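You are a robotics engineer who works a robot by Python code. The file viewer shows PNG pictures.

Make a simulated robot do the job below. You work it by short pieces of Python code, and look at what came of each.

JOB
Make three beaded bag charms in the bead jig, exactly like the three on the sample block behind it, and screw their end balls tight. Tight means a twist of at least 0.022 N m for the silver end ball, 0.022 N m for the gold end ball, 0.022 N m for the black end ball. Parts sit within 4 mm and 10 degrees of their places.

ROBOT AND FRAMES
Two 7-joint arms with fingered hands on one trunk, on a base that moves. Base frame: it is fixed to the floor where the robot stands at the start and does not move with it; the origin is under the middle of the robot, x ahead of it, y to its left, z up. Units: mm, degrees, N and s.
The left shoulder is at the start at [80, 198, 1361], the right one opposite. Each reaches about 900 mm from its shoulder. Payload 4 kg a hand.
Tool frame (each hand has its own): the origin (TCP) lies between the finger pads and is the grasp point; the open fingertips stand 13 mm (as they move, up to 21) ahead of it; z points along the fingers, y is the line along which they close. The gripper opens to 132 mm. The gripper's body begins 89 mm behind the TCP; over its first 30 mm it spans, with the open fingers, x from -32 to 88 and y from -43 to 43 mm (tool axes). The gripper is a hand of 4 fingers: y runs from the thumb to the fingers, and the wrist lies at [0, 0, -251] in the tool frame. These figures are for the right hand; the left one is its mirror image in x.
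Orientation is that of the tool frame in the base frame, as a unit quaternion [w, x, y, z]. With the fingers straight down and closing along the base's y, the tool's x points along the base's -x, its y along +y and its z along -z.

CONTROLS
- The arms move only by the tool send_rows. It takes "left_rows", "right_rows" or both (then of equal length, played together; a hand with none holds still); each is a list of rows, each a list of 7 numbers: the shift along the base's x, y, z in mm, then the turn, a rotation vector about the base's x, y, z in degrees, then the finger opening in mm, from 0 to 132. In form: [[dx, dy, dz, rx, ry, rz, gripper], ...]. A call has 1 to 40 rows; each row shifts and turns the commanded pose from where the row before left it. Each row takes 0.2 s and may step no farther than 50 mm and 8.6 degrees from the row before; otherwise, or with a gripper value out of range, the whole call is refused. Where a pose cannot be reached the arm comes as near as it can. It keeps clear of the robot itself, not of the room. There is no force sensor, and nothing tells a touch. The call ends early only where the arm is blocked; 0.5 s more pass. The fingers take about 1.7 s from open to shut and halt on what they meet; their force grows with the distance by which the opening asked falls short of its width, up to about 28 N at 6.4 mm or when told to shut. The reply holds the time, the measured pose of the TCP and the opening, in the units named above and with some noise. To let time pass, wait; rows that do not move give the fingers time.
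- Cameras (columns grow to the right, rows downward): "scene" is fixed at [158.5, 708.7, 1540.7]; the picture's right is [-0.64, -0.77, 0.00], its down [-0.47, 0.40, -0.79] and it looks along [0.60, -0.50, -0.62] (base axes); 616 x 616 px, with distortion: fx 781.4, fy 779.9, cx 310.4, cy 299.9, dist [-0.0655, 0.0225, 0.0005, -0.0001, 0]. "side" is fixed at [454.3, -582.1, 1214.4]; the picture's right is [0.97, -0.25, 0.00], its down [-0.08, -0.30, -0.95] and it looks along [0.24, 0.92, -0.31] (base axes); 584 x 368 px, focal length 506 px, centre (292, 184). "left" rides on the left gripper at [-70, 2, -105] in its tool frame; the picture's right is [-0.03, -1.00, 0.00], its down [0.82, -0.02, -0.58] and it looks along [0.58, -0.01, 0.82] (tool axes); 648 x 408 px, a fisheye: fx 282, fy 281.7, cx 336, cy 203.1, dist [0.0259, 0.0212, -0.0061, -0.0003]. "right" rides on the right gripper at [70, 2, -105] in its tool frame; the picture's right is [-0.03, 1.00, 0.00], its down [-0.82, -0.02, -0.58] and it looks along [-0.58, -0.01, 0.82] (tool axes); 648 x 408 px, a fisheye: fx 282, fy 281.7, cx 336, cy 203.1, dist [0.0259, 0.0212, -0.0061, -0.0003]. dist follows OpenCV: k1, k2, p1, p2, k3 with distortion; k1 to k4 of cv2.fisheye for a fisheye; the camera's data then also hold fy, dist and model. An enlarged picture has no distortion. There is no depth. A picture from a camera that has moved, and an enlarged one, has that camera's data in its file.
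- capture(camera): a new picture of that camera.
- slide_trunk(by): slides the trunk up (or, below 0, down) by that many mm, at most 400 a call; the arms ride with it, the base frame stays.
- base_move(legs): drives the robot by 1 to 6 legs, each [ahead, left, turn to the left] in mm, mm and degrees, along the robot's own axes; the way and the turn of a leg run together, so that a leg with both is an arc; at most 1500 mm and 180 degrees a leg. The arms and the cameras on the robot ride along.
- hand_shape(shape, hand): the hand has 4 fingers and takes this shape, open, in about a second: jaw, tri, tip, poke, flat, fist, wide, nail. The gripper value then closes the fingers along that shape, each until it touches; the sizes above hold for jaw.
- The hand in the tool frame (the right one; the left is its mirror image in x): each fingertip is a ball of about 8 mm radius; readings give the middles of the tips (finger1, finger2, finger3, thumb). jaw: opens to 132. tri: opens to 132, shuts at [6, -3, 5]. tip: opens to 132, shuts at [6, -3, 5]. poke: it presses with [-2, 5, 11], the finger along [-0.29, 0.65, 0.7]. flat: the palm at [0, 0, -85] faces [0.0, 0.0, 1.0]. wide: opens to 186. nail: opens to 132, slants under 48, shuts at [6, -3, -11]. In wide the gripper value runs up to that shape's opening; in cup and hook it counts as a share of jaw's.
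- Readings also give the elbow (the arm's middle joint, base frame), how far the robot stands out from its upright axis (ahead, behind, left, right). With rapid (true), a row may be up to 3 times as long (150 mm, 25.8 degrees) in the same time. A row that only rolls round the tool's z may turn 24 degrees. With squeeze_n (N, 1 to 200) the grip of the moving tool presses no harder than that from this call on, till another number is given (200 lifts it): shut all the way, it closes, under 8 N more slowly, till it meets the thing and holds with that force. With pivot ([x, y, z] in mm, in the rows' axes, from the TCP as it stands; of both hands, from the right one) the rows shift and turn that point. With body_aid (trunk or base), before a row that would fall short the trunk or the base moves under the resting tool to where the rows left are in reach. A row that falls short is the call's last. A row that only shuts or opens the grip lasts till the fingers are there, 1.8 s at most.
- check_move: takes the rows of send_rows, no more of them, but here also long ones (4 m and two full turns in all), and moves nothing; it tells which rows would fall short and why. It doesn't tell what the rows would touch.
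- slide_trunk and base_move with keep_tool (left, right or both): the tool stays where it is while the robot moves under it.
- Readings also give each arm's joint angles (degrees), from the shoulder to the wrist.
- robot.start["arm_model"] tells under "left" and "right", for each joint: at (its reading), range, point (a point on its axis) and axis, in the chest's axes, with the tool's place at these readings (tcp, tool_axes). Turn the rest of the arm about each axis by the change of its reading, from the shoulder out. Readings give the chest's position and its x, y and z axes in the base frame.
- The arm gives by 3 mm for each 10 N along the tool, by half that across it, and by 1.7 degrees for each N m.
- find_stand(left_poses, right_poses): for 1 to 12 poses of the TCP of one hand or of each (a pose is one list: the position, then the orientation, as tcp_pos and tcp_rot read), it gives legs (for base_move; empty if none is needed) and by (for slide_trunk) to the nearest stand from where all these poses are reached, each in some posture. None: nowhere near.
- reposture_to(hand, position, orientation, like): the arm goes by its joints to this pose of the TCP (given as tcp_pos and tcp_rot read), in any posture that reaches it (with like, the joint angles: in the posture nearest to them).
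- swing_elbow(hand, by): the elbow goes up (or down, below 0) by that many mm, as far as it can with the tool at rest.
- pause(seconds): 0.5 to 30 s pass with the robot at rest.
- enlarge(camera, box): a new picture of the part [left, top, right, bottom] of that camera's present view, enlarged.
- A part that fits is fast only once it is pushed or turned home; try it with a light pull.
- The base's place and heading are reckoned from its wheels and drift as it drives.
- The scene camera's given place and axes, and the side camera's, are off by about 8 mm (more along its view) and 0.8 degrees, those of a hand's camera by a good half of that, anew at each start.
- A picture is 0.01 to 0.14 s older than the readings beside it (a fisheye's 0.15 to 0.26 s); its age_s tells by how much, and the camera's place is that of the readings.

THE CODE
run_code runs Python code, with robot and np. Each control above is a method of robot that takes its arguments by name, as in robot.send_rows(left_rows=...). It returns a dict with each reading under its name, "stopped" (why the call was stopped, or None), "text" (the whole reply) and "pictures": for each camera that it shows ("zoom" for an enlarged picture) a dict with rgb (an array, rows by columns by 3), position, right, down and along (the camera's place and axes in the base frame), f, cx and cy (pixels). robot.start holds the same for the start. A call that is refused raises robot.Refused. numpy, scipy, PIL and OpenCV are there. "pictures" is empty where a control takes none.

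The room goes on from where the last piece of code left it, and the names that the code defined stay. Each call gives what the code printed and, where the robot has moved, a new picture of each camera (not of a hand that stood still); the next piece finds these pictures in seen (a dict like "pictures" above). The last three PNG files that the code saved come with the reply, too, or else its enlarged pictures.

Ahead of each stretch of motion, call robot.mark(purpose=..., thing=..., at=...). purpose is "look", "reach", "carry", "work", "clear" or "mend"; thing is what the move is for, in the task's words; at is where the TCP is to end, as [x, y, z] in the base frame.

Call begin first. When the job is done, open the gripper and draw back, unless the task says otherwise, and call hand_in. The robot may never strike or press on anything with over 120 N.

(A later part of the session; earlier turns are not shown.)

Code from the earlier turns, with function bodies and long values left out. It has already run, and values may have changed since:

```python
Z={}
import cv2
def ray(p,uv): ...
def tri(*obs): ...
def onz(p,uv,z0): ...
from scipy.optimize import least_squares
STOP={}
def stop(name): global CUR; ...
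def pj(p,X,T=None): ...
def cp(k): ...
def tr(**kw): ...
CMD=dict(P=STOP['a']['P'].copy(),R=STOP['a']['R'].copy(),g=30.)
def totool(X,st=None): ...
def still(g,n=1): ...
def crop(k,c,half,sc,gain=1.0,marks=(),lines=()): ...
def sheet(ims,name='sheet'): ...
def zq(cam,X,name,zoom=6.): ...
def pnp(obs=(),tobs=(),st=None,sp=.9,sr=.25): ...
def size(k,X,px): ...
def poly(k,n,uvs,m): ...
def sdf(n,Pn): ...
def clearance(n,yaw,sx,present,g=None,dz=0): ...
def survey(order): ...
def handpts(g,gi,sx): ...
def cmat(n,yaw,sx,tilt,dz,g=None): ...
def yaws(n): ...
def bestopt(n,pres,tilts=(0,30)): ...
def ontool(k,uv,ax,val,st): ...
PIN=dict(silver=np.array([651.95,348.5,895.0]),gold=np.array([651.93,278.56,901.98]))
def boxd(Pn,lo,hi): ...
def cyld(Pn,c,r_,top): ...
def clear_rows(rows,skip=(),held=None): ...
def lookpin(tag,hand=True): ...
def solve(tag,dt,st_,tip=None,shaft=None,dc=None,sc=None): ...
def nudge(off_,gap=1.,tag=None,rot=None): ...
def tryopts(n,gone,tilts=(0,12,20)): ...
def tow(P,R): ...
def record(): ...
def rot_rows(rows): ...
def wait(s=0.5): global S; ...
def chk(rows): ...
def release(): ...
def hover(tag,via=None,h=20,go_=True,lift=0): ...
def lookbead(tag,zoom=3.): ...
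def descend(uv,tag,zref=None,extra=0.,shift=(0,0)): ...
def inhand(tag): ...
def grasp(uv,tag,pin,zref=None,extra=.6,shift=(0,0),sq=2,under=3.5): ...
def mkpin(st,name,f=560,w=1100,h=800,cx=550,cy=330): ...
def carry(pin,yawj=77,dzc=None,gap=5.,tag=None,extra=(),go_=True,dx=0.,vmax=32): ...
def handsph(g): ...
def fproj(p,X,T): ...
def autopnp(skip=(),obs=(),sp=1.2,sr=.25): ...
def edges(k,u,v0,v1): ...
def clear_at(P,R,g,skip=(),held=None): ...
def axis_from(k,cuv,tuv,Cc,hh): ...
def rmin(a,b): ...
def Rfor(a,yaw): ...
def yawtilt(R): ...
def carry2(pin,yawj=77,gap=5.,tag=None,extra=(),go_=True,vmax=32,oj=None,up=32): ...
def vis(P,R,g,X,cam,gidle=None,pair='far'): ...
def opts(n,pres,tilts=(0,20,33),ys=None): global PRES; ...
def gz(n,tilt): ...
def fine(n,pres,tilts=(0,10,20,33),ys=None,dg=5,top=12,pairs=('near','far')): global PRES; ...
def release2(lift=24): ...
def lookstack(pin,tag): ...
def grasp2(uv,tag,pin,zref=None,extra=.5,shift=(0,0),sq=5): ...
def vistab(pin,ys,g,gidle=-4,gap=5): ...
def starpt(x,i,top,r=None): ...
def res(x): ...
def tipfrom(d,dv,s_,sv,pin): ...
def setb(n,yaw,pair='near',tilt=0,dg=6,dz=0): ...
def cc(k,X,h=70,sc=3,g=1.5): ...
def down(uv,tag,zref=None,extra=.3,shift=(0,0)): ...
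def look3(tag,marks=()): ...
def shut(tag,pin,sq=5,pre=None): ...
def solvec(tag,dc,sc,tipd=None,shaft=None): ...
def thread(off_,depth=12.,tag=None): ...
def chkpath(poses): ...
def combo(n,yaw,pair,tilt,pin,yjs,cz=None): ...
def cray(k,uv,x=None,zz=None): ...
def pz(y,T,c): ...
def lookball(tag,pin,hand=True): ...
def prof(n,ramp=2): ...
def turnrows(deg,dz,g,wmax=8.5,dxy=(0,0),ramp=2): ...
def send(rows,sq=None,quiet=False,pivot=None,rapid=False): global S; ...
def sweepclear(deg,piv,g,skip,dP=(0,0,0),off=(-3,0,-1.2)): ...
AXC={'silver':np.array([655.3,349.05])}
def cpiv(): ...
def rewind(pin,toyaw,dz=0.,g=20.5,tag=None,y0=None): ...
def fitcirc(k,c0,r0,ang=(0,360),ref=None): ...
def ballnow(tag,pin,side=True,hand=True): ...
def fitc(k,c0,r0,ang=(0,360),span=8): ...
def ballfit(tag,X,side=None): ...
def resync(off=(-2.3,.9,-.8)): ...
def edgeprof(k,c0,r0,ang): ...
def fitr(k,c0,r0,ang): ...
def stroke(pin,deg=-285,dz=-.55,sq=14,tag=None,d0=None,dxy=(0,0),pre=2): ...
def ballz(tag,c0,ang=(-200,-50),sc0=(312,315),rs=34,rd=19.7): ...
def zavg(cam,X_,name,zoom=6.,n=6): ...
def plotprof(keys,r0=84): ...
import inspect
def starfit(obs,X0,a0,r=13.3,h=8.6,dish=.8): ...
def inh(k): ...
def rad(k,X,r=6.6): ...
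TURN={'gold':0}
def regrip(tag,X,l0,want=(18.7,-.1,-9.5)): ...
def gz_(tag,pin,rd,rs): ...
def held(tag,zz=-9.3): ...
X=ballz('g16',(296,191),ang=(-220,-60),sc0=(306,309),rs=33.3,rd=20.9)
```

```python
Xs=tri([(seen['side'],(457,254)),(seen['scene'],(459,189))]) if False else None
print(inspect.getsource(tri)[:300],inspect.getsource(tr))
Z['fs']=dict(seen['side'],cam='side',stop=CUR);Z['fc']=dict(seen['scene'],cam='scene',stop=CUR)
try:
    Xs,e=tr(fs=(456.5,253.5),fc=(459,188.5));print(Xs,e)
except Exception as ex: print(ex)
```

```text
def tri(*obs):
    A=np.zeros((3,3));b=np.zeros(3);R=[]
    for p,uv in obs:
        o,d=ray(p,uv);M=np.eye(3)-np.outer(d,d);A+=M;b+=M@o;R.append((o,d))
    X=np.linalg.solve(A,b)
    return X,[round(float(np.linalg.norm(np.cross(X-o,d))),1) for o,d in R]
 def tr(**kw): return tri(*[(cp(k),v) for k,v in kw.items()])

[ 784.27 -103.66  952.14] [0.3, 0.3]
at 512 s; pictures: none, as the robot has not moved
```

```python
zq('side',Xs-[0,0,7],'dS');zq('scene',Xs-[0,0,7],'sS')
zq('side',X-[0,0,7],'dG');zq('scene',X-[0,0,7],'sG')
sheet([crop('dS',pj(Z['dS'],Xs-[0,0,8]),(60,90),4,1.3),crop('sS',pj(Z['sS'],Xs-[0,0,8]),(50,72),5,1.3),crop('dG',pj(Z['dG'],X-[0,0,8]),(40,60),6,1.3)])
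print(rad('dS',Xs),rad('sS',Xs),rad('dS',Xs-[0,0,14],8.35),rad('sS',Xs-[0,0,14],8.35))
```

```text
dS crop origin 233 99 scale 4
sS crop origin 255 240 scale 5
dG crop origin 250 126 scale 6
31.05887173603682 25.747206293289388 38.93483726542235 32.381550542522696
at 512 s; pictures: sheet.png
```

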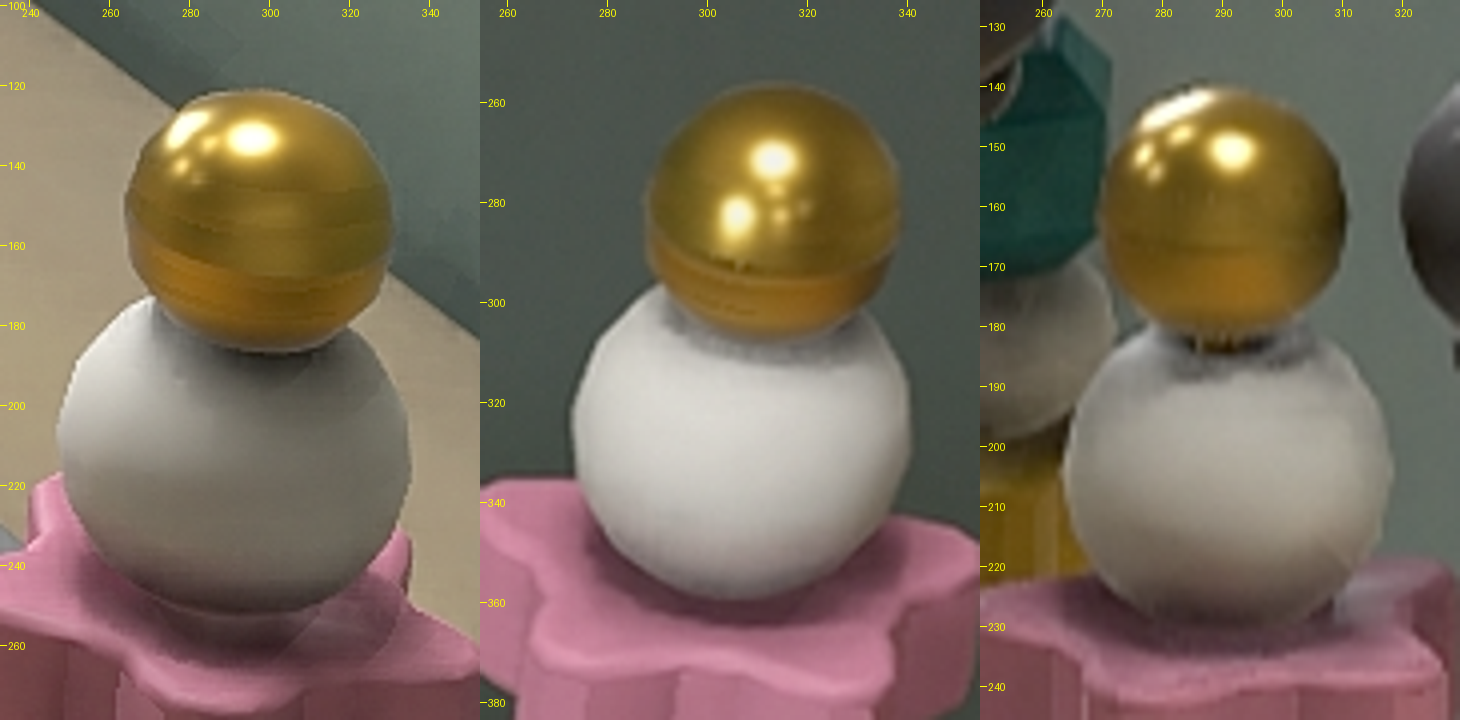

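```python
a1=fitcirc('dS',(297.3,154),32.8,(-200,20));a2=fitcirc('dS',(291,209),43.5,(-50,230))
b1=fitcirc('sS',(313.2,281.7),25.5,(-200,20));b2=fitcirc('sS',(306.7,325.5),33.7,(-40,220))
print(a1,a2,b1,b2)
Xa,e1=tr(dS=a1[:2],sS=b1[:2]);Xb,e2=tr(dS=a2[:2],sS=b2[:2]);print(Xa,Xb,Xa-Xb,e1,e2)
def dzv(k,u1,u2,X1):
    out=[]
    for u in(u1,u2):
        o_,d_=ray(cp(k),u[:2]);t=((X1[:2]-o_[:2])@d_[:2])/(d_[:2]@d_[:2]);out.append((o_+t*d_)[2])
    return out[0]-out[1]
print('sample',dzv('dS',a1,a2,Xa),dzv('sS',b1,b2,Xa))
g1=fitcirc('dG',(290.3,161),20.9,(-200,20));g2=fitcirc('dG',(291,204),27.2,(-50,40));g3=fitcirc('dG',(291,204),27.2,(-50,230));print(g1,g2,g3,'mine',dzv('dG',g1,g3,X))
```

```text
[296.94 153.85  33.12] [291.1  208.86  43.54] [313.56 281.68  24.61] [306.71 325.45  33.65]
[ 783.71 -104.71  952.54] [ 783.83 -104.45  940.13] [-0.12 -0.26 12.41] [0.1, 0.1] [0.1, 0.1]
sample 12.07087319209893 12.709842469577325
[289.82 161.37  20.91] [288.57 204.64  29.39] [290.75 204.29  27.4 ] mine 13.995486350406964
at 512 s; pictures: none, as the robot has not moved
```

```python
M_=Xa-[0,0,36];zq('side',M_,'dS2',4);zq('scene',M_,'sS2',6)
M2=X-[0,0,36];zq('side',M2,'dG2',6);zq('scene',M2,'sG2',4)
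mk=lambda X0:[X0-[0,0,dz] for dz in range(0,80,10)]
sheet([crop('dS2',pj(Z['dS2'],M_),(60,150),3,1.3,marks=mk(Xa)),crop('sS2',pj(Z['sS2'],M_),(60,150),3,1.3,marks=mk(Xa)),crop('dG2',pj(Z['dG2'],M2),(60,150),3,1.3,marks=mk(X))])
```

```text
dS2 crop origin 233 34 scale 3
sS2 crop origin 248 159 scale 3
dG2 crop origin 231 33 scale 3
at 512 s; pictures: sheet.png
```

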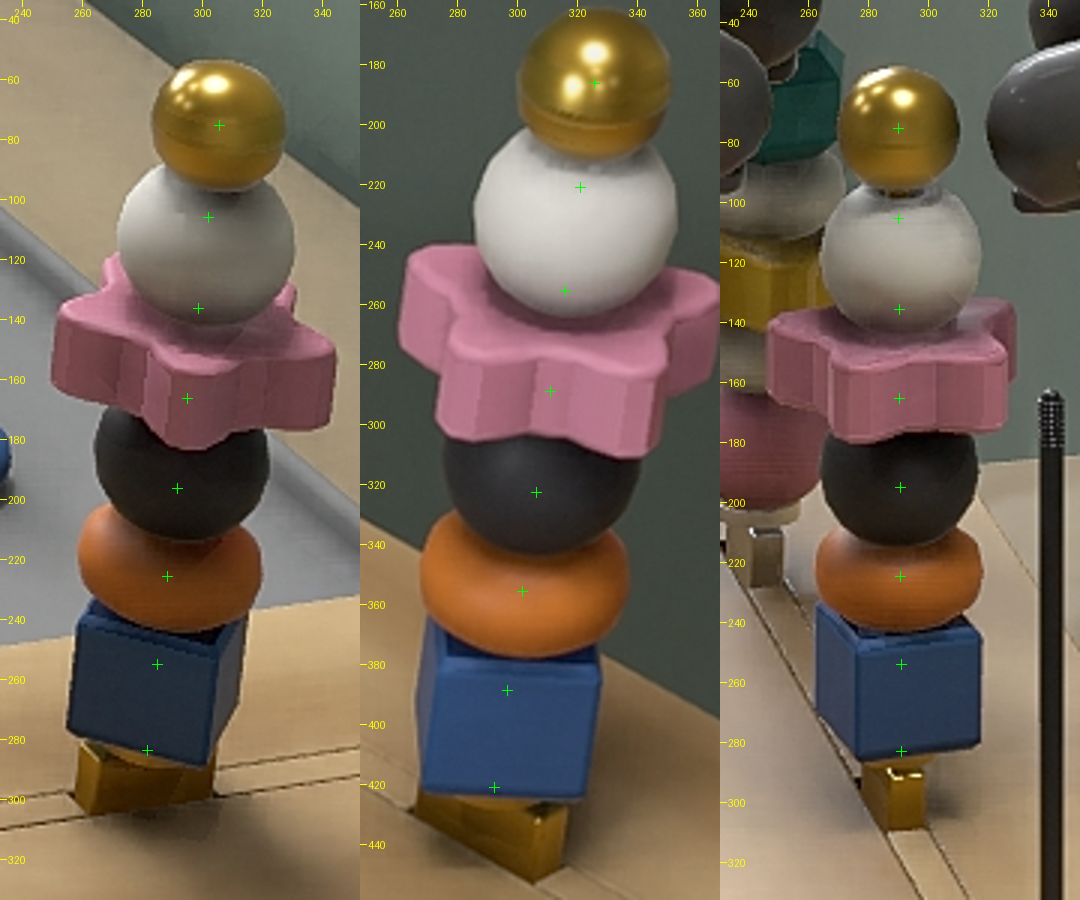

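```python
Xv,e=tr(fs=(401.5,266),fc=(494.5,212));print(Xv,e)
Xm=np.array([654.78,348.25,895.89])
M_=Xv-[0,0,30];zq('side',M_,'dS3',4.5);zq('scene',M_,'sS3',6)
M2=Xm-[0,0,30];zq('side',M2,'dG3',6);zq('scene',M2,'sG3',4)
mk=lambda X0:[X0-[0,0,dz] for dz in range(0,70,10)]
sheet([crop('dS3',pj(Z['dS3'],M_),(55,150),3,1.3,marks=mk(Xv)),crop('sS3',pj(Z['sS3'],M_),(55,150),3,1.3,marks=mk(Xv)),crop('dG3',pj(Z['dG3'],M2),(55,150),3,1.3,marks=mk(Xm)),crop('sG3',pj(Z['sG3'],M2),(55,150),3,1.3,marks=mk(Xm))])
```

```text
[ 714.3  -103.62  944.89] [0.2, 0.2]
dS3 crop origin 236 34 scale 3
sS3 crop origin 251 159 scale 3
dG3 crop origin 235 34 scale 3
sG3 crop origin 253 158 scale 3
at 512 s; pictures: sheet.png
```

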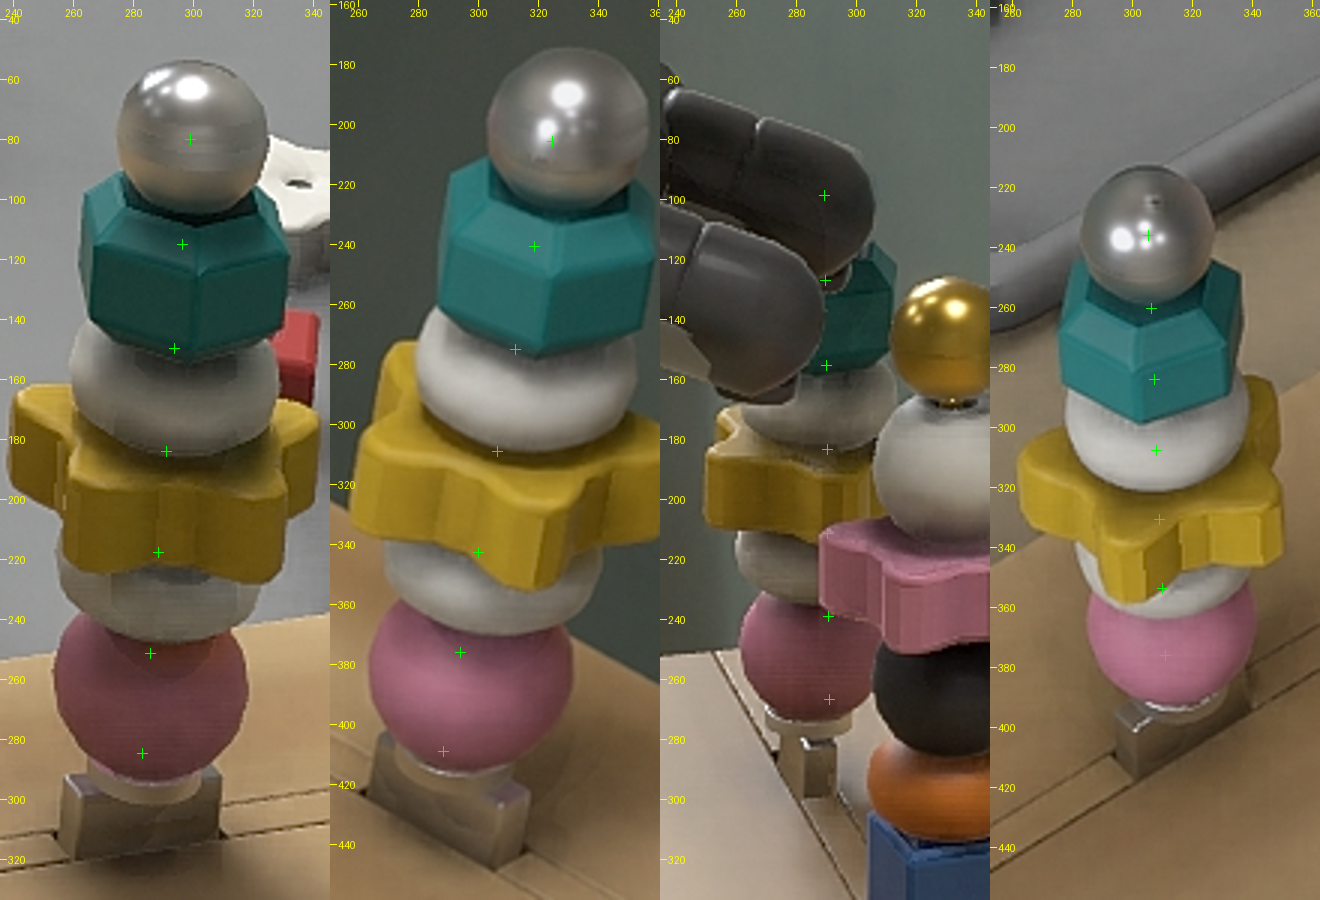

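```python
ims=[]
for tag in ['sc2','sc5','sc8','sd2','se2','se7','sf3','sf4','s20']:
    T=PIN['silver']+[0,0,2]
    try:
        s_=fitc('s'+tag,pj(Z['s'+tag],T),34.2,span=26);X0=onz(cp('s'+tag),s_[:2],T[2])
        print(tag,Z['s'+tag]['stop'],round(yawtilt(STOP[Z['s'+tag]['stop']]['cmd'][1])[0]),end=' ')
        Xq=ballz(tag,pj(Z['d'+tag],X0),ang=(-200,-60),sc0=s_[:2],rs=34.2,rd=19.7)
        ims.append(crop('d'+tag,pj(Z['d'+tag],T),(32,36),3,1.5,marks=[Xq]))
    except Exception as ex: print(tag,ex)
sheet(ims)
for i in range(113,147):
    st=STOP['p%d'%i];print(i,round(yawtilt(st['cmd'][1])[0]),round(yawtilt(st['R'])[0]),st['tips'][1][1],end=' | ')
```

```text
sc2 p118 -13 ball [284.91 180.1 ] [308.57 306.02  34.12] [649.93 349.43 900.03] [0.6, 0.6]
dsc2 crop origin 260 152 scale 3
sc5 p121 -13 ball [303.73 172.57] [297.01 300.02  34.01] [654.72 349.93 900.68] [1.5, 1.5]
dsc5 crop origin 260 152 scale 3
sc8 p124 -13 ball [292.04 188.53] [309.57 310.17  34.04] [651.72 348.2  897.11] [0.2, 0.2]
dsc8 crop origin 260 152 scale 3
sd2 p127 10 ball [292.63 190.01] [308.92 311.42  34.05] [651.93 348.21 896.59] [0.2, 0.2]
dsd2 crop origin 260 152 scale 3
se2 p134 129 ball [292.75 190.65] [309.13 312.59  34.04] [651.92 348.2  896.34] [0.1, 0.1]
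dse2 crop origin 260 152 scale 3
se7 p139 10 ball [283.03 192.37] [317.11 324.48  34.1 ] [648.79 348.65 895.87] [0.2, 0.2]
dse7 crop origin 260 152 scale 3
sf3 p142 20 ball [291.22 191.84] [308.57 316.28  34.  ] [651.53 348.62 895.85] [0.2, 0.2]
dsf3 crop origin 260 152 scale 3
sf4 p143 115 ball [291.54 191.51] [308.82 315.99  34.03] [651.58 348.56 895.94] [0.1, 0.1]
dsf4 crop origin 260 152 scale 3
s20 p146 76 ball [301.31 191.25] [300.04 305.82  34.07] [654.79 348.23 895.89] [0.1, 0.1]
ds20 crop origin 260 152 scale 3
113 115 115 10.8 | 114 115 115 10.8 | 115 115 115 10.8 | 116 115 115 10.8 | 117 -13 -13 10.8 | 118 -13 -13 19.7 | 119 -68 -68 19.7 | 120 -13 -13 9.7 | 121 -13 -13 19.1 | 122 -68 -68 17.9 | 123 -13 4 10.9 | 124 -13 4 19.2 | 125 -55 -55 19.2 | 126 10 10 11.3 | 127 10 10 19.2 | 128 -55 -55 19.2 | 129 10 148 12.3 | 130 10 143 12.3 | 131 122 136 12.3 | 132 101 129 12.3 | 133 129 129 19.4 | 134 129 129 19.4 | 135 -55 -55 19.4 | 136 -55 -55 19.4 | 137 105 105 11.0 | 138 10 10 11.0 | 139 10 10 18.2 | 140 -55 -55 18.2 | 141 20 20 4.4 | 142 20 20 18.5 | 143 115 115 17.8 | 144 115 115 11.2 | 145 76 76 5.1 | 146 76 76 18.6 |
at 512 s; pictures: sheet.png
```

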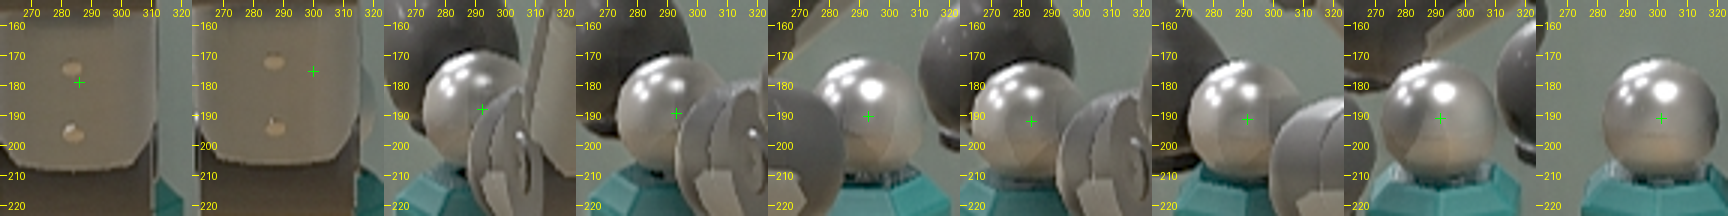

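```python
def sphere_fit(views,X0,r,fixr=True,show=None):
    """views: list of (key,(a0,a1)) angle ranges in the image"""
    X0=np.array(X0,float)
    for it in range(3):
        rays=[];pp={}
        for k,angs in views:
            c=cp(k);a=cv2.GaussianBlur(Z[k]['rgb'].astype(np.float32),(0,0),.7);o_,d0=ray(c,pj(Z[k],X0));D_=np.linalg.norm(X0-o_)
            u=pj(Z[k],X0);e1=ray(c,u+[5,0])[1]-d0;e1/=np.linalg.norm(e1);e2=np.cross(d0,e1);pp[k]=[]
            if (pj(Z[k],X0+e2)-u)[1]<0:e2=-e2
            for a0,a1 in angs:
                for t in np.radians(np.arange(a0,a1,3.)):
                    v=e1*np.cos(t)+e2*np.sin(t);w=[1.2,.7,.5][it];p0,p1=pj(Z[k],X0+v*(r-w)),pj(Z[k],X0+v*(r+w));L_=np.linalg.norm(p1-p0);n_=(p1-p0)/L_
                    ss=np.arange(-1,L_+1,.05);xs=(p0[0]+ss*n_[0]).astype(np.float32);ys=(p0[1]+ss*n_[1]).astype(np.float32)
                    vv=cv2.remap(a,xs[None],ys[None],cv2.INTER_CUBIC)[0];gd=np.linalg.norm(vv[30:]-vv[:-30],axis=1);i=gd.argmax()+15
                    rays.append(ray(c,(xs[i],ys[i])));pp[k].append((xs[i],ys[i]))
        O=np.array([q[0] for q in rays]);Dd=np.array([q[1] for q in rays])
        f=lambda x:np.linalg.norm(np.cross(X0+x[:3]-O,Dd),axis=1)-(r if fixr else r+x[3])
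        s=least_squares(lambda x:np.r_[f(x),x[3]*1e-3],np.zeros(4)+1e-3,loss='cauchy',f_scale=.1,x_scale=1.,diff_step=None);X0=X0+s.x[:3];r=r+(0 if fixr else s.x[3])
    return X0,r,float(np.median(np.abs(s.fun)))
top=[(-215,35)];low=[(-35,215)]
A=sphere_fit([('dS',top),('sS',top)],Xa,6.5,False);Bq=sphere_fit([('dS',low),('sS',low)],Xb,8.5,False);print('gold sample',A,Bq,A[0]-Bq[0])
A2=sphere_fit([('dG',top),('sG',[(-110,20),(120,200)])],X,6.5,False);B2=sphere_fit([('dG',low),('sG',[(120,220)])],X-[0,0,14],8.5,False);print('gold mine',A2,B2,A2[0]-B2[0])
side2=[(-25,45),(135,205)]
A3=sphere_fit([('dS3',top),('sS3',top)],Xv+[0,0,.5],6.5,False);B3=sphere_fit([('dS3',side2),('sS3',side2)],Xv-[0,0,53],8.4,False);print('silver sample',A3,B3,A3[0]-B3[0])
zq('scene',Xm,'sG4',6);zq('scene',Xm-[2,0,54],'sG5',6);zq('side',Xm-[2,0,54],'dG5',6)
A4=sphere_fit([('ds20',top),('sG4',top)],Xm,6.5,False);B4=sphere_fit([('dG5',[(125,205)]),('sG5',side2)],Xm-[2,0,53.8],8.4,False);print('silver mine',A4,B4,A4[0]-B4[0])
```

```text
gold sample (array([ 783.73, -104.52,  952.46]), np.float64(6.323588037758896), 0.0795643628723246) (array([ 783.83, -104.58,  939.94]), np.float64(8.368693679642828), 0.0665718931355972) [-0.1   0.06 12.52]
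gold mine (array([652.95, 278.18, 902.81]), np.float64(6.577560525836619), 0.13101786661938686) (array([653.37, 278.42, 889.01]), np.float64(8.42289932642491), 0.10159150782245341) [-0.42 -0.24 13.8 ]
silver sample (array([ 713.85, -104.72,  945.98]), np.float64(6.408554840363542), 0.09166161333402201) (array([ 713.85, -104.75,  892.89]), np.float64(8.360458774866165), 0.04376457843718562) [-0.    0.03 53.08]
silver mine (array([654.77, 348.32, 895.9 ]), np.float64(6.429727756645099), 0.13243768894056096) (array([652.99, 348.52, 842.73]), np.float64(8.357826451511368), 0.06402411752570991) [ 1.78 -0.2  53.16]
at 512 s; pictures: 1251_zoom.png, 1252_zoom.png, 1253_zoom.png
```

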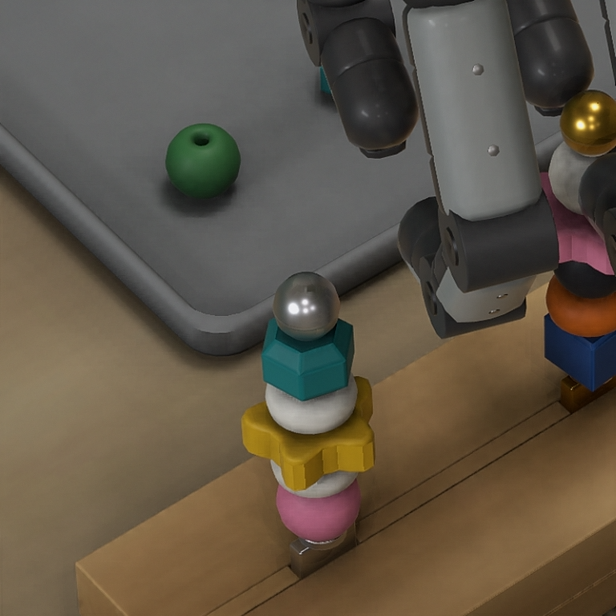

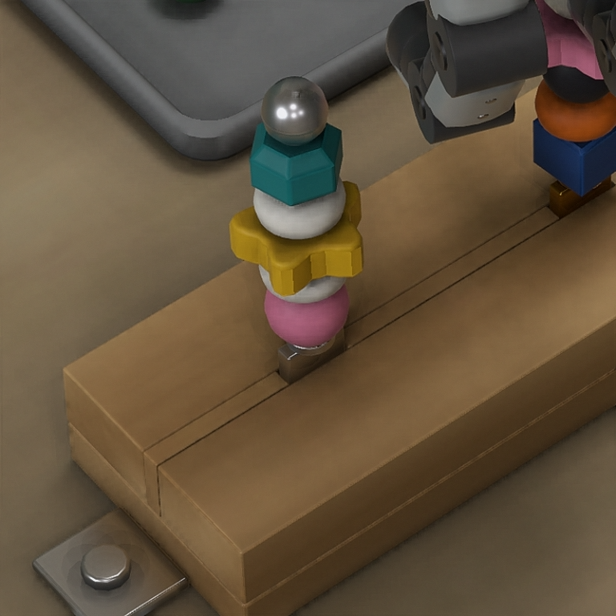

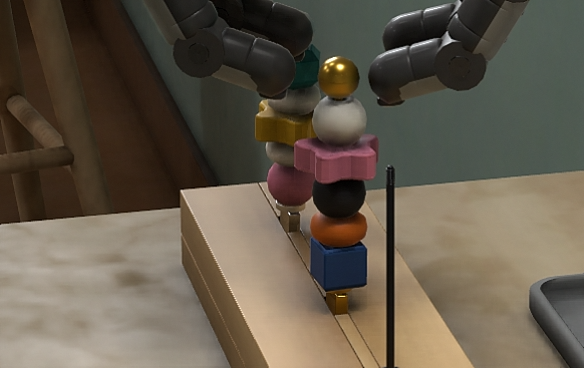

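```python
A=sphere_fit([('dS',top),('sS',top)],Xa,6.42);Bq=sphere_fit([('dS',low),('sS',low)],Xb,8.36);print('gold sample',A[0]-Bq[0])
A3=sphere_fit([('dS3',top),('sS3',top)],Xv+[0,0,.5],6.42);B3=sphere_fit([('dS3',side2),('sS3',side2)],Xv-[0,0,53],8.36);print('silver sample',A3[0]-B3[0])
A4=sphere_fit([('ds20',top),('sG4',top)],Xm,6.42);B4=sphere_fit([('dG5',[(125,205)]),('sG5',side2)],Xm-[2,0,53.8],8.36);print('silver mine',A4[0]-B4[0])
for tag,Xq in(('g12',[652.35,278.13,903.25]),('g9',[652.12,278.27,903.76])):
    A2=sphere_fit([('d'+tag,[(-215,-60)]),('s'+tag,[(-215,35)])],Xq,6.42);print(tag,A2)
zq('side',X-[0,0,14],'dG6',6)
B2=sphere_fit([('dG6',[(-35,45),(135,215)]),('sg13',[(-30,40),(140,210)])],np.array([652.6,278.3,888.9]),8.36);print(B2)
robot.mark(purpose='work',thing='gold end ball',at=list(CMD['P']))
AXC['gold']=np.array([655.6,279.2])+(X[:2]-[652.35,278.13])
rewind('gold',305,dz=X[2]+3.5-cpiv()[2],tag='g17',y0=70,g=21)
```

```text
gold sample [-0.07  0.03 12.42]
silver sample [ 0.    0.01 53.08]
silver mine [ 1.82 -0.23 53.2 ]
g12 (array([652.47, 278.12, 903.41]), 6.42, 0.09347678405636994)
g9 (array([652.24, 278.23, 903.88]), 6.42, 0.11548469370558401)
(array([653.21, 278.02, 888.87]), 8.36, 0.08637519689453477)
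p191 n 18 t 515.2 None P [663.58 266.06 895.09] P-cmd [-3.22  1.41 -2.41] dR [ 0.29 -0.06 -0.08] q [ -6. -14.  17. 110. 118. 150. 158.] tips y [19.3, 18.1, -18.4, -17.5]
pivot cmd [656.45 279.32 906.58] yaw 305
dg17 crop origin 250 147 scale 6
sg17 crop origin 250 249 scale 4
lg17 crop origin 214 158 scale 2
at 515 s; pictures: scene, left, side, sheet.png
```

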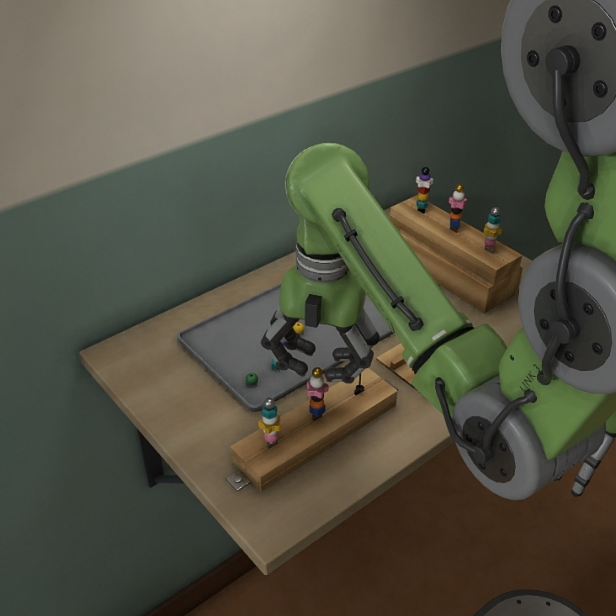

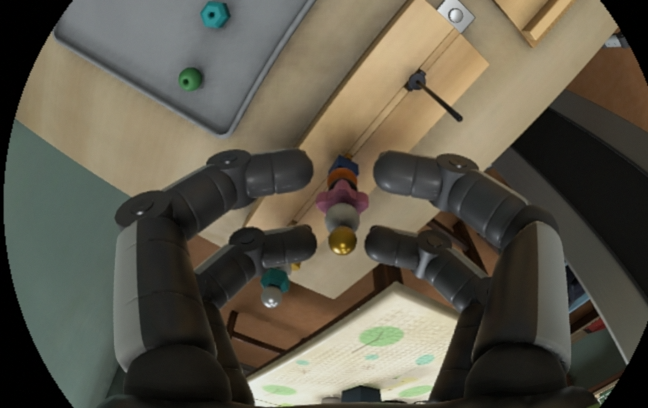

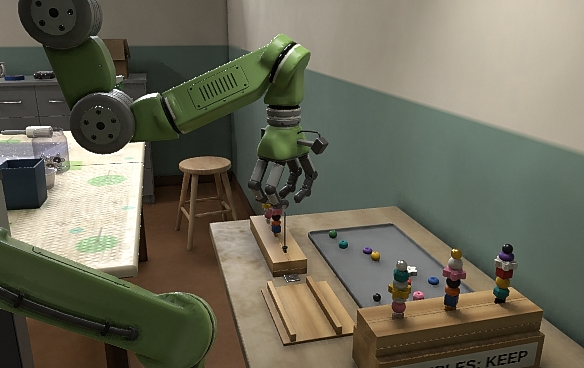

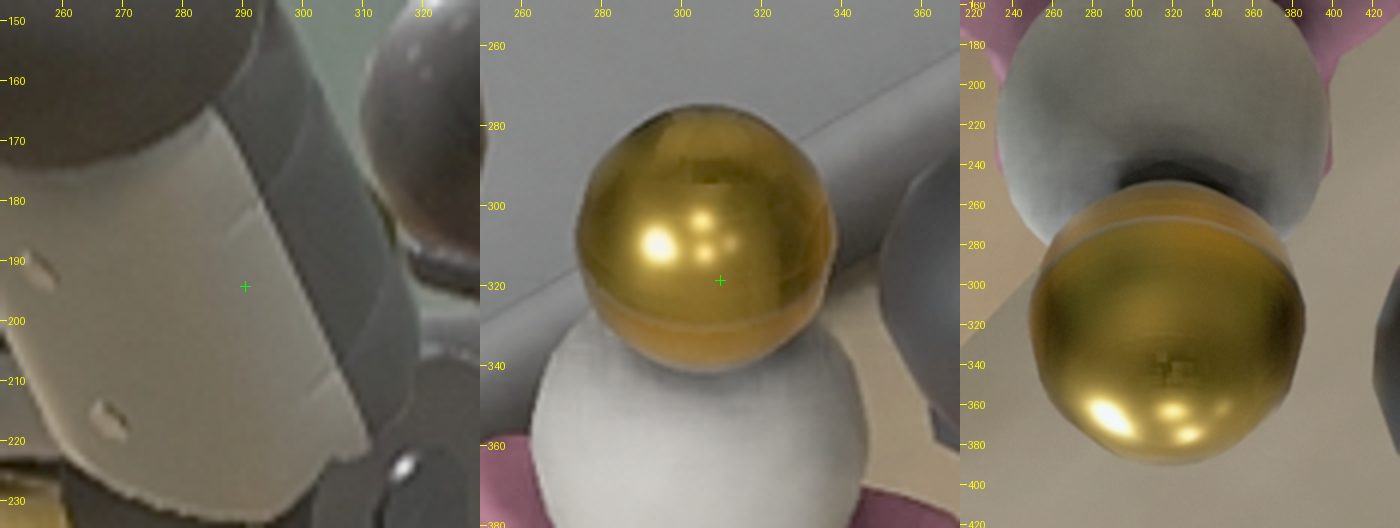

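```python
d=regrip('g17',X,(317,319),want=(18.5,-.1,-9.2));d[2]*=.4
send([[*d,0,0,0,21]]+still(0,5),sq=14)
lookball('g18','gold');held('g18')
```

```text
hand [316.47 318.18  69.78] ball in tool [19.28 -0.67 -7.88] fixed cams [16.01 -1.45 -7.88] move [-0.91  0.33 -1.32]
p192 n 6 t 517.5 None P [663.31 265.58 893.99] P-cmd [-2.58  0.61 -2.98] dR [ 0.29 -0.05 -0.14] q [ -6. -14.  17. 110. 118. 149. 159.] tips y [4.4, 10.8, -11.1, -6.9]
dg18 crop origin 250 147 scale 6
sg18 crop origin 250 249 scale 4
lg18 crop origin 214 158 scale 2
held [308.3 306.9  68.2] [16.57  0.2  -9.3 ]
at 518 s; pictures: scene, left, side, sheet.png
```

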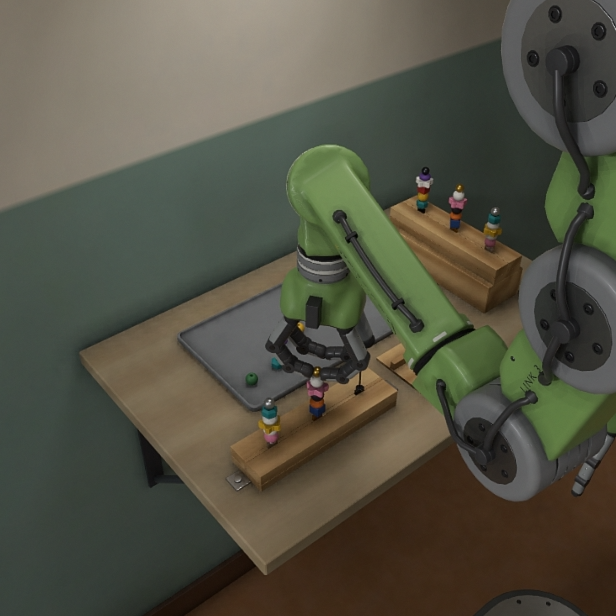

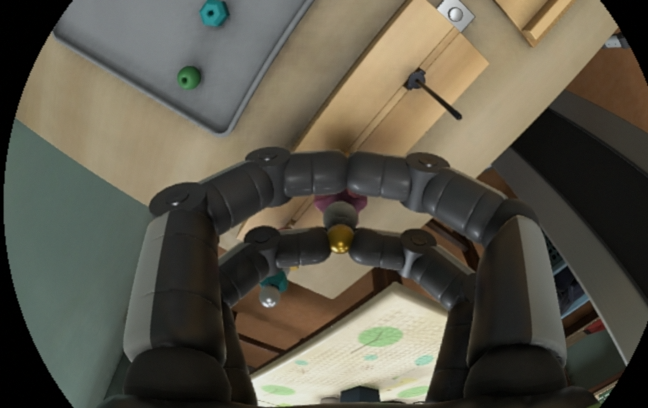

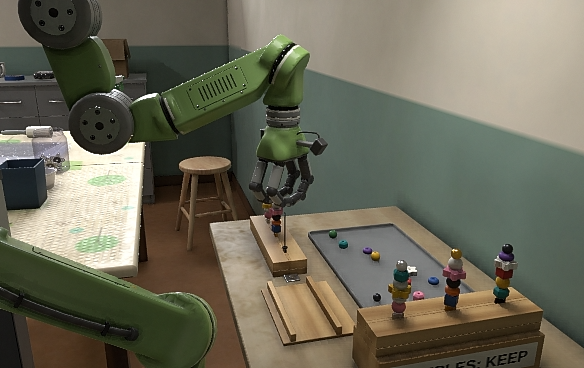

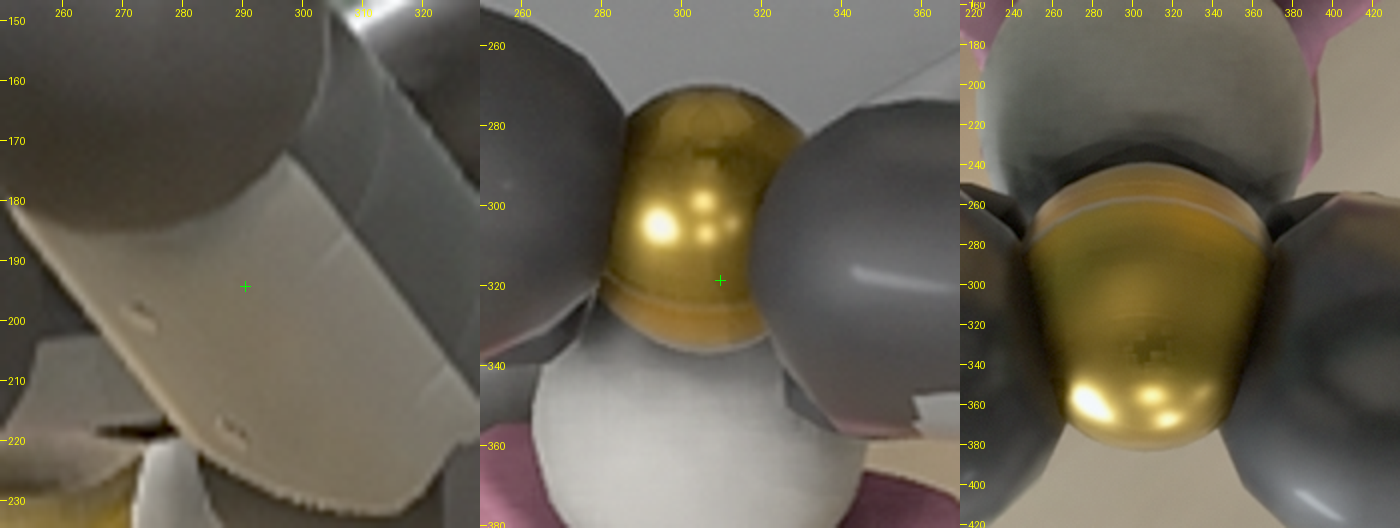

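```python
PIV=np.array([17.5,0,-9.])
r_=stroke('gold',deg=-295,dz=-1.0,sq=14,tag='g19',pre=0,dxy=(-1.,-.3));TURN['gold']+=295-127
held('g19');PIV=np.array([18.,0,-9.])
```

```text
p193 n 39 t 525.4 None P [668.71 282.06 894.26] P-cmd [-3.3   0.03 -1.71] dR [ 0.29  0.46 -0.41] q [  -2.  -38.   63.   77.  133.  129. -125.] tips y [4.4, 10.8, -11.1, -6.9]
pivot cmd [654.83 278.94 905.05] [[-18.3, 4.4, -12.1], [18.2, 10.8, -12.0], [18.0, -11.1, -12.9], [-17.6, -6.9, -12.3]] [291.1, 90.3, 1389.1]
dg19 crop origin 250 147 scale 6
sg19 crop origin 250 249 scale 4
lg19 crop origin 214 158 scale 2
held [307.  302.7  69.7] [16.05  0.33 -9.3 ]
at 525 s; pictures: scene, left, side, sheet.png, held.png
```

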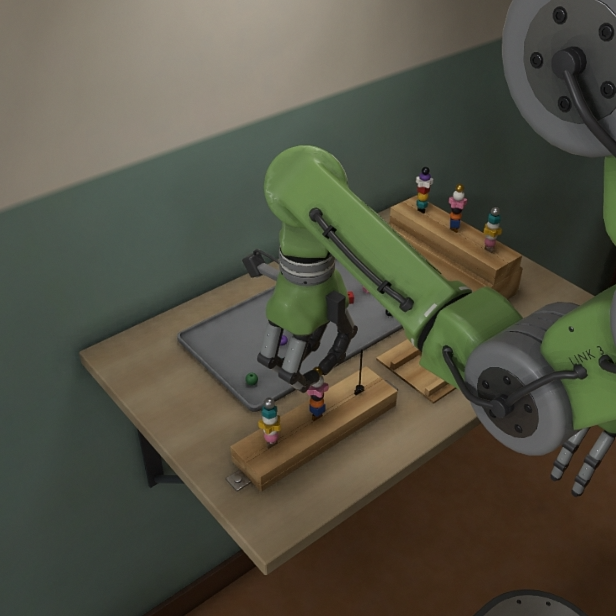

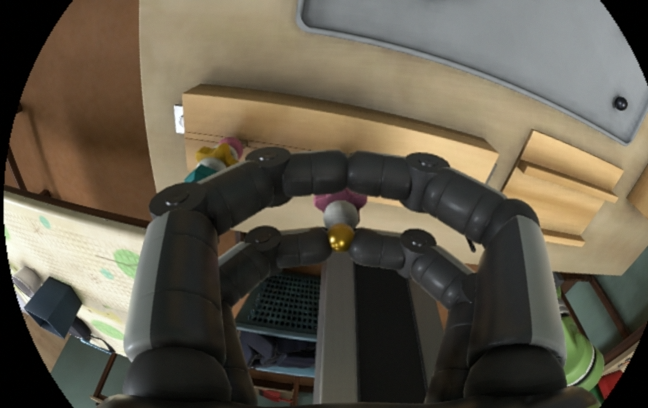

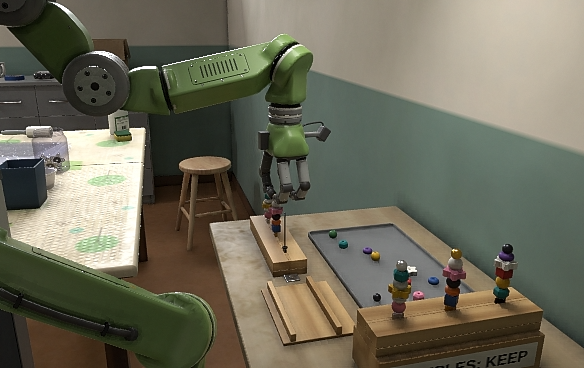

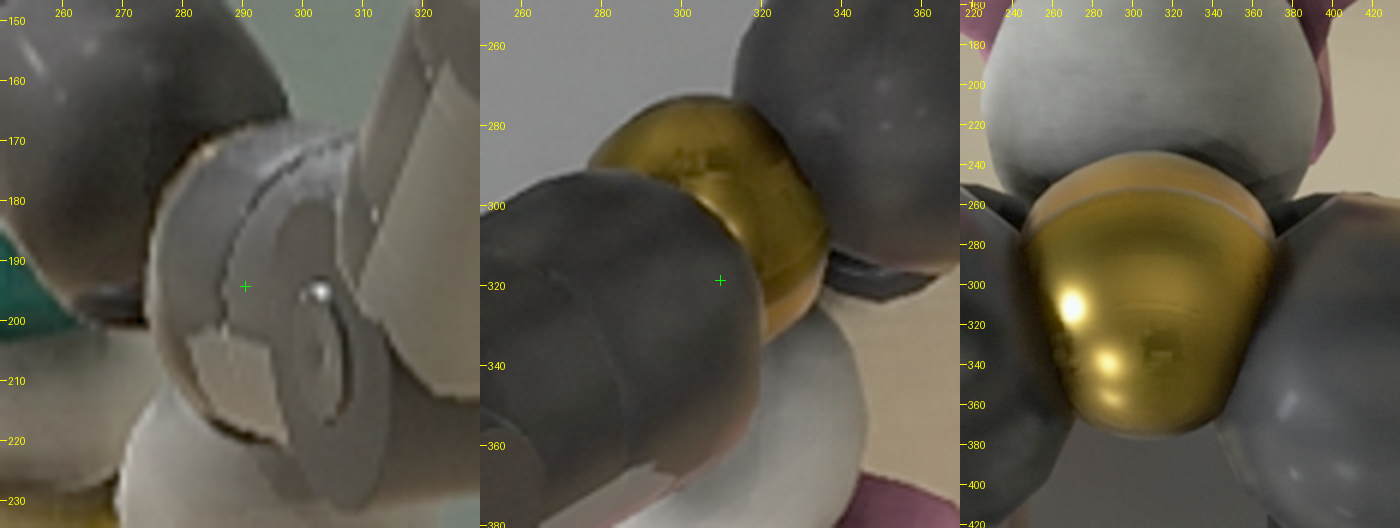

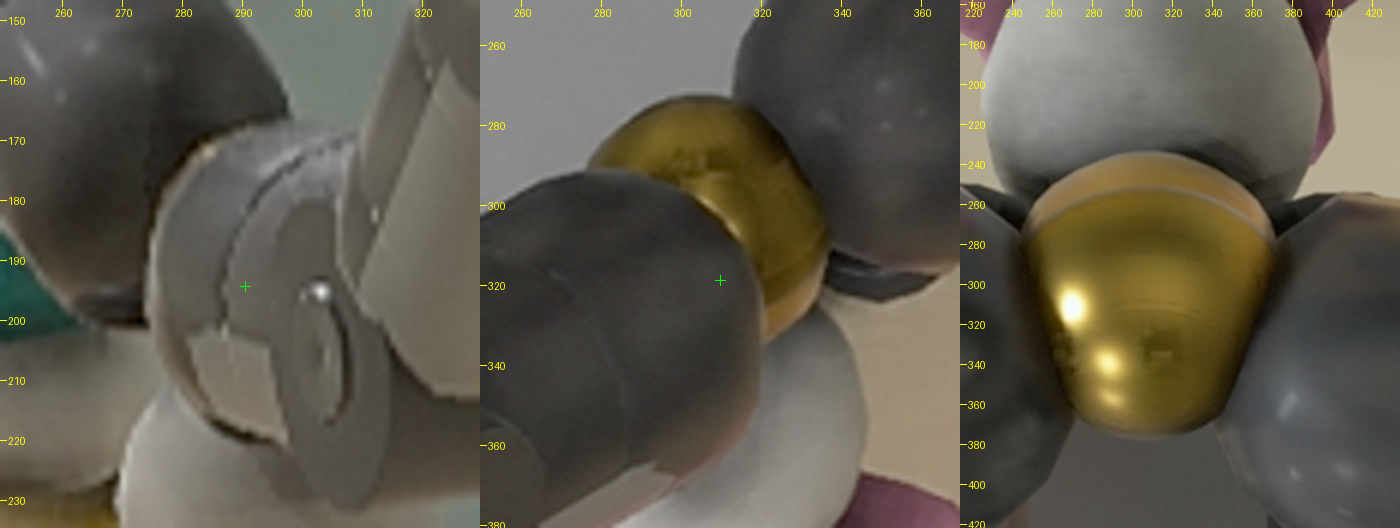

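```python
send(still(20.5,2),sq=200,quiet=True);lookball('g20','gold')
X=gz_('g20','gold',20.9,33.3)
```

```text
dg20 crop origin 250 147 scale 6
sg20 crop origin 250 249 scale 4
lg20 crop origin 214 158 scale 2
ball [299.83 192.91] [302.37 306.43  32.72] [654.5  278.26 902.5 ] [0.2, 0.2]
z-tip 0.5531177161849428 tool [15.06 -1.33 -8.09]
at 527 s; pictures: scene, left, side, sheet.png
```

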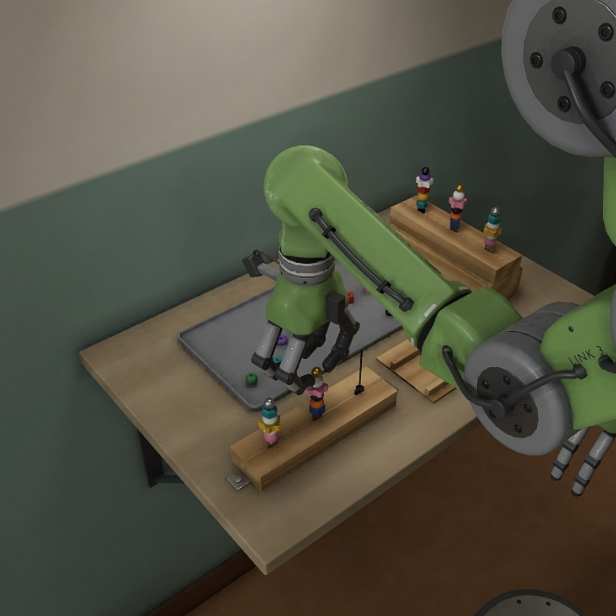

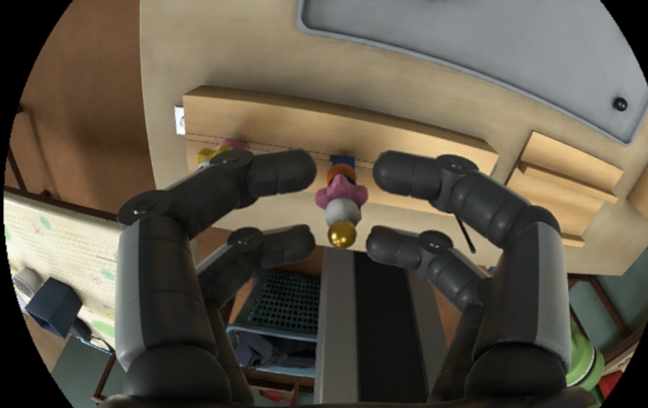

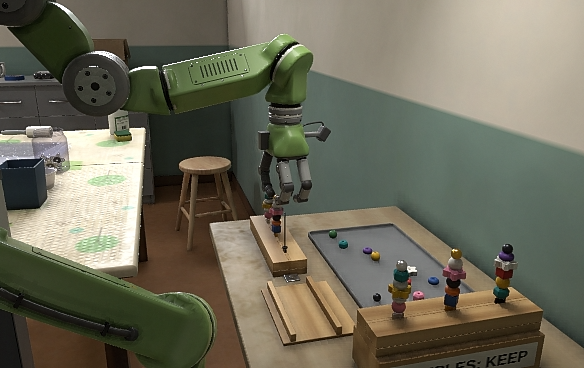

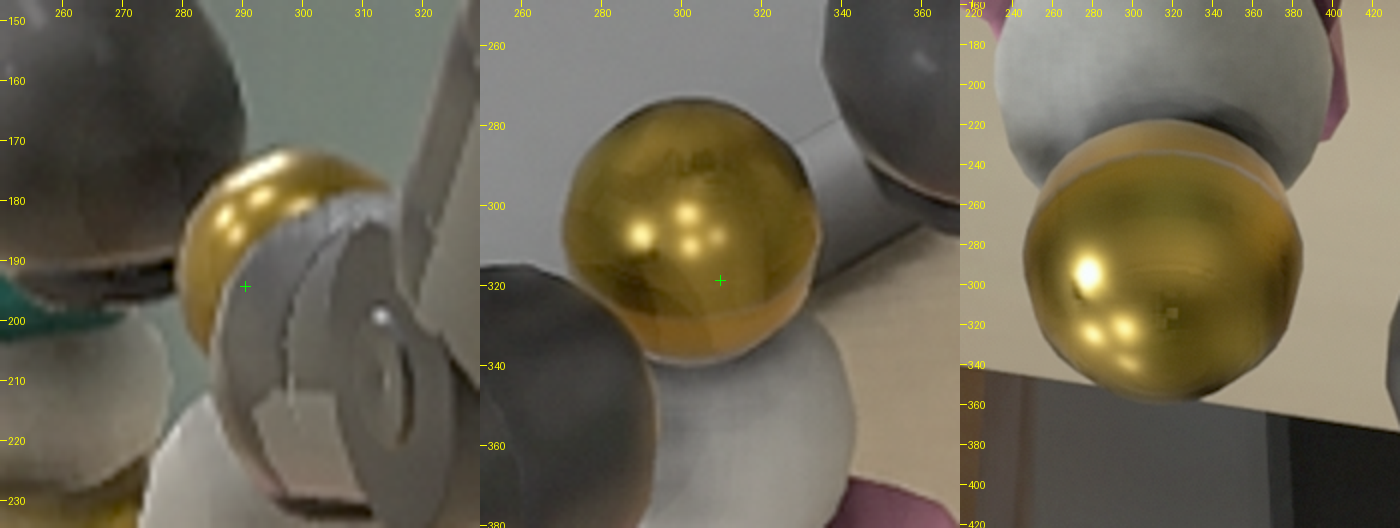

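```python
AXC['gold']=np.array([656.0,279.2])+(X[:2]-[653.2,278.25])
rewind('gold',305,dz=X[2]+3.5-cpiv()[2],tag='g21',y0=10)
```

```text
p195 n 22 t 531.1 None P [665.44 265.08 895.6 ] P-cmd [-2.22  0.54 -1.32] dR [ 0.25  0.18 -0.53] q [ -6. -13.  16. 111. 117. 151. 157.] tips y [17.9, 18.1, -17.4, -18.8]
pivot cmd [657.3  279.21 906.  ] yaw 305
dg21 crop origin 250 147 scale 6
sg21 crop origin 250 249 scale 4
lg21 crop origin 214 158 scale 2
at 531 s; pictures: scene, left, side, sheet.png
```

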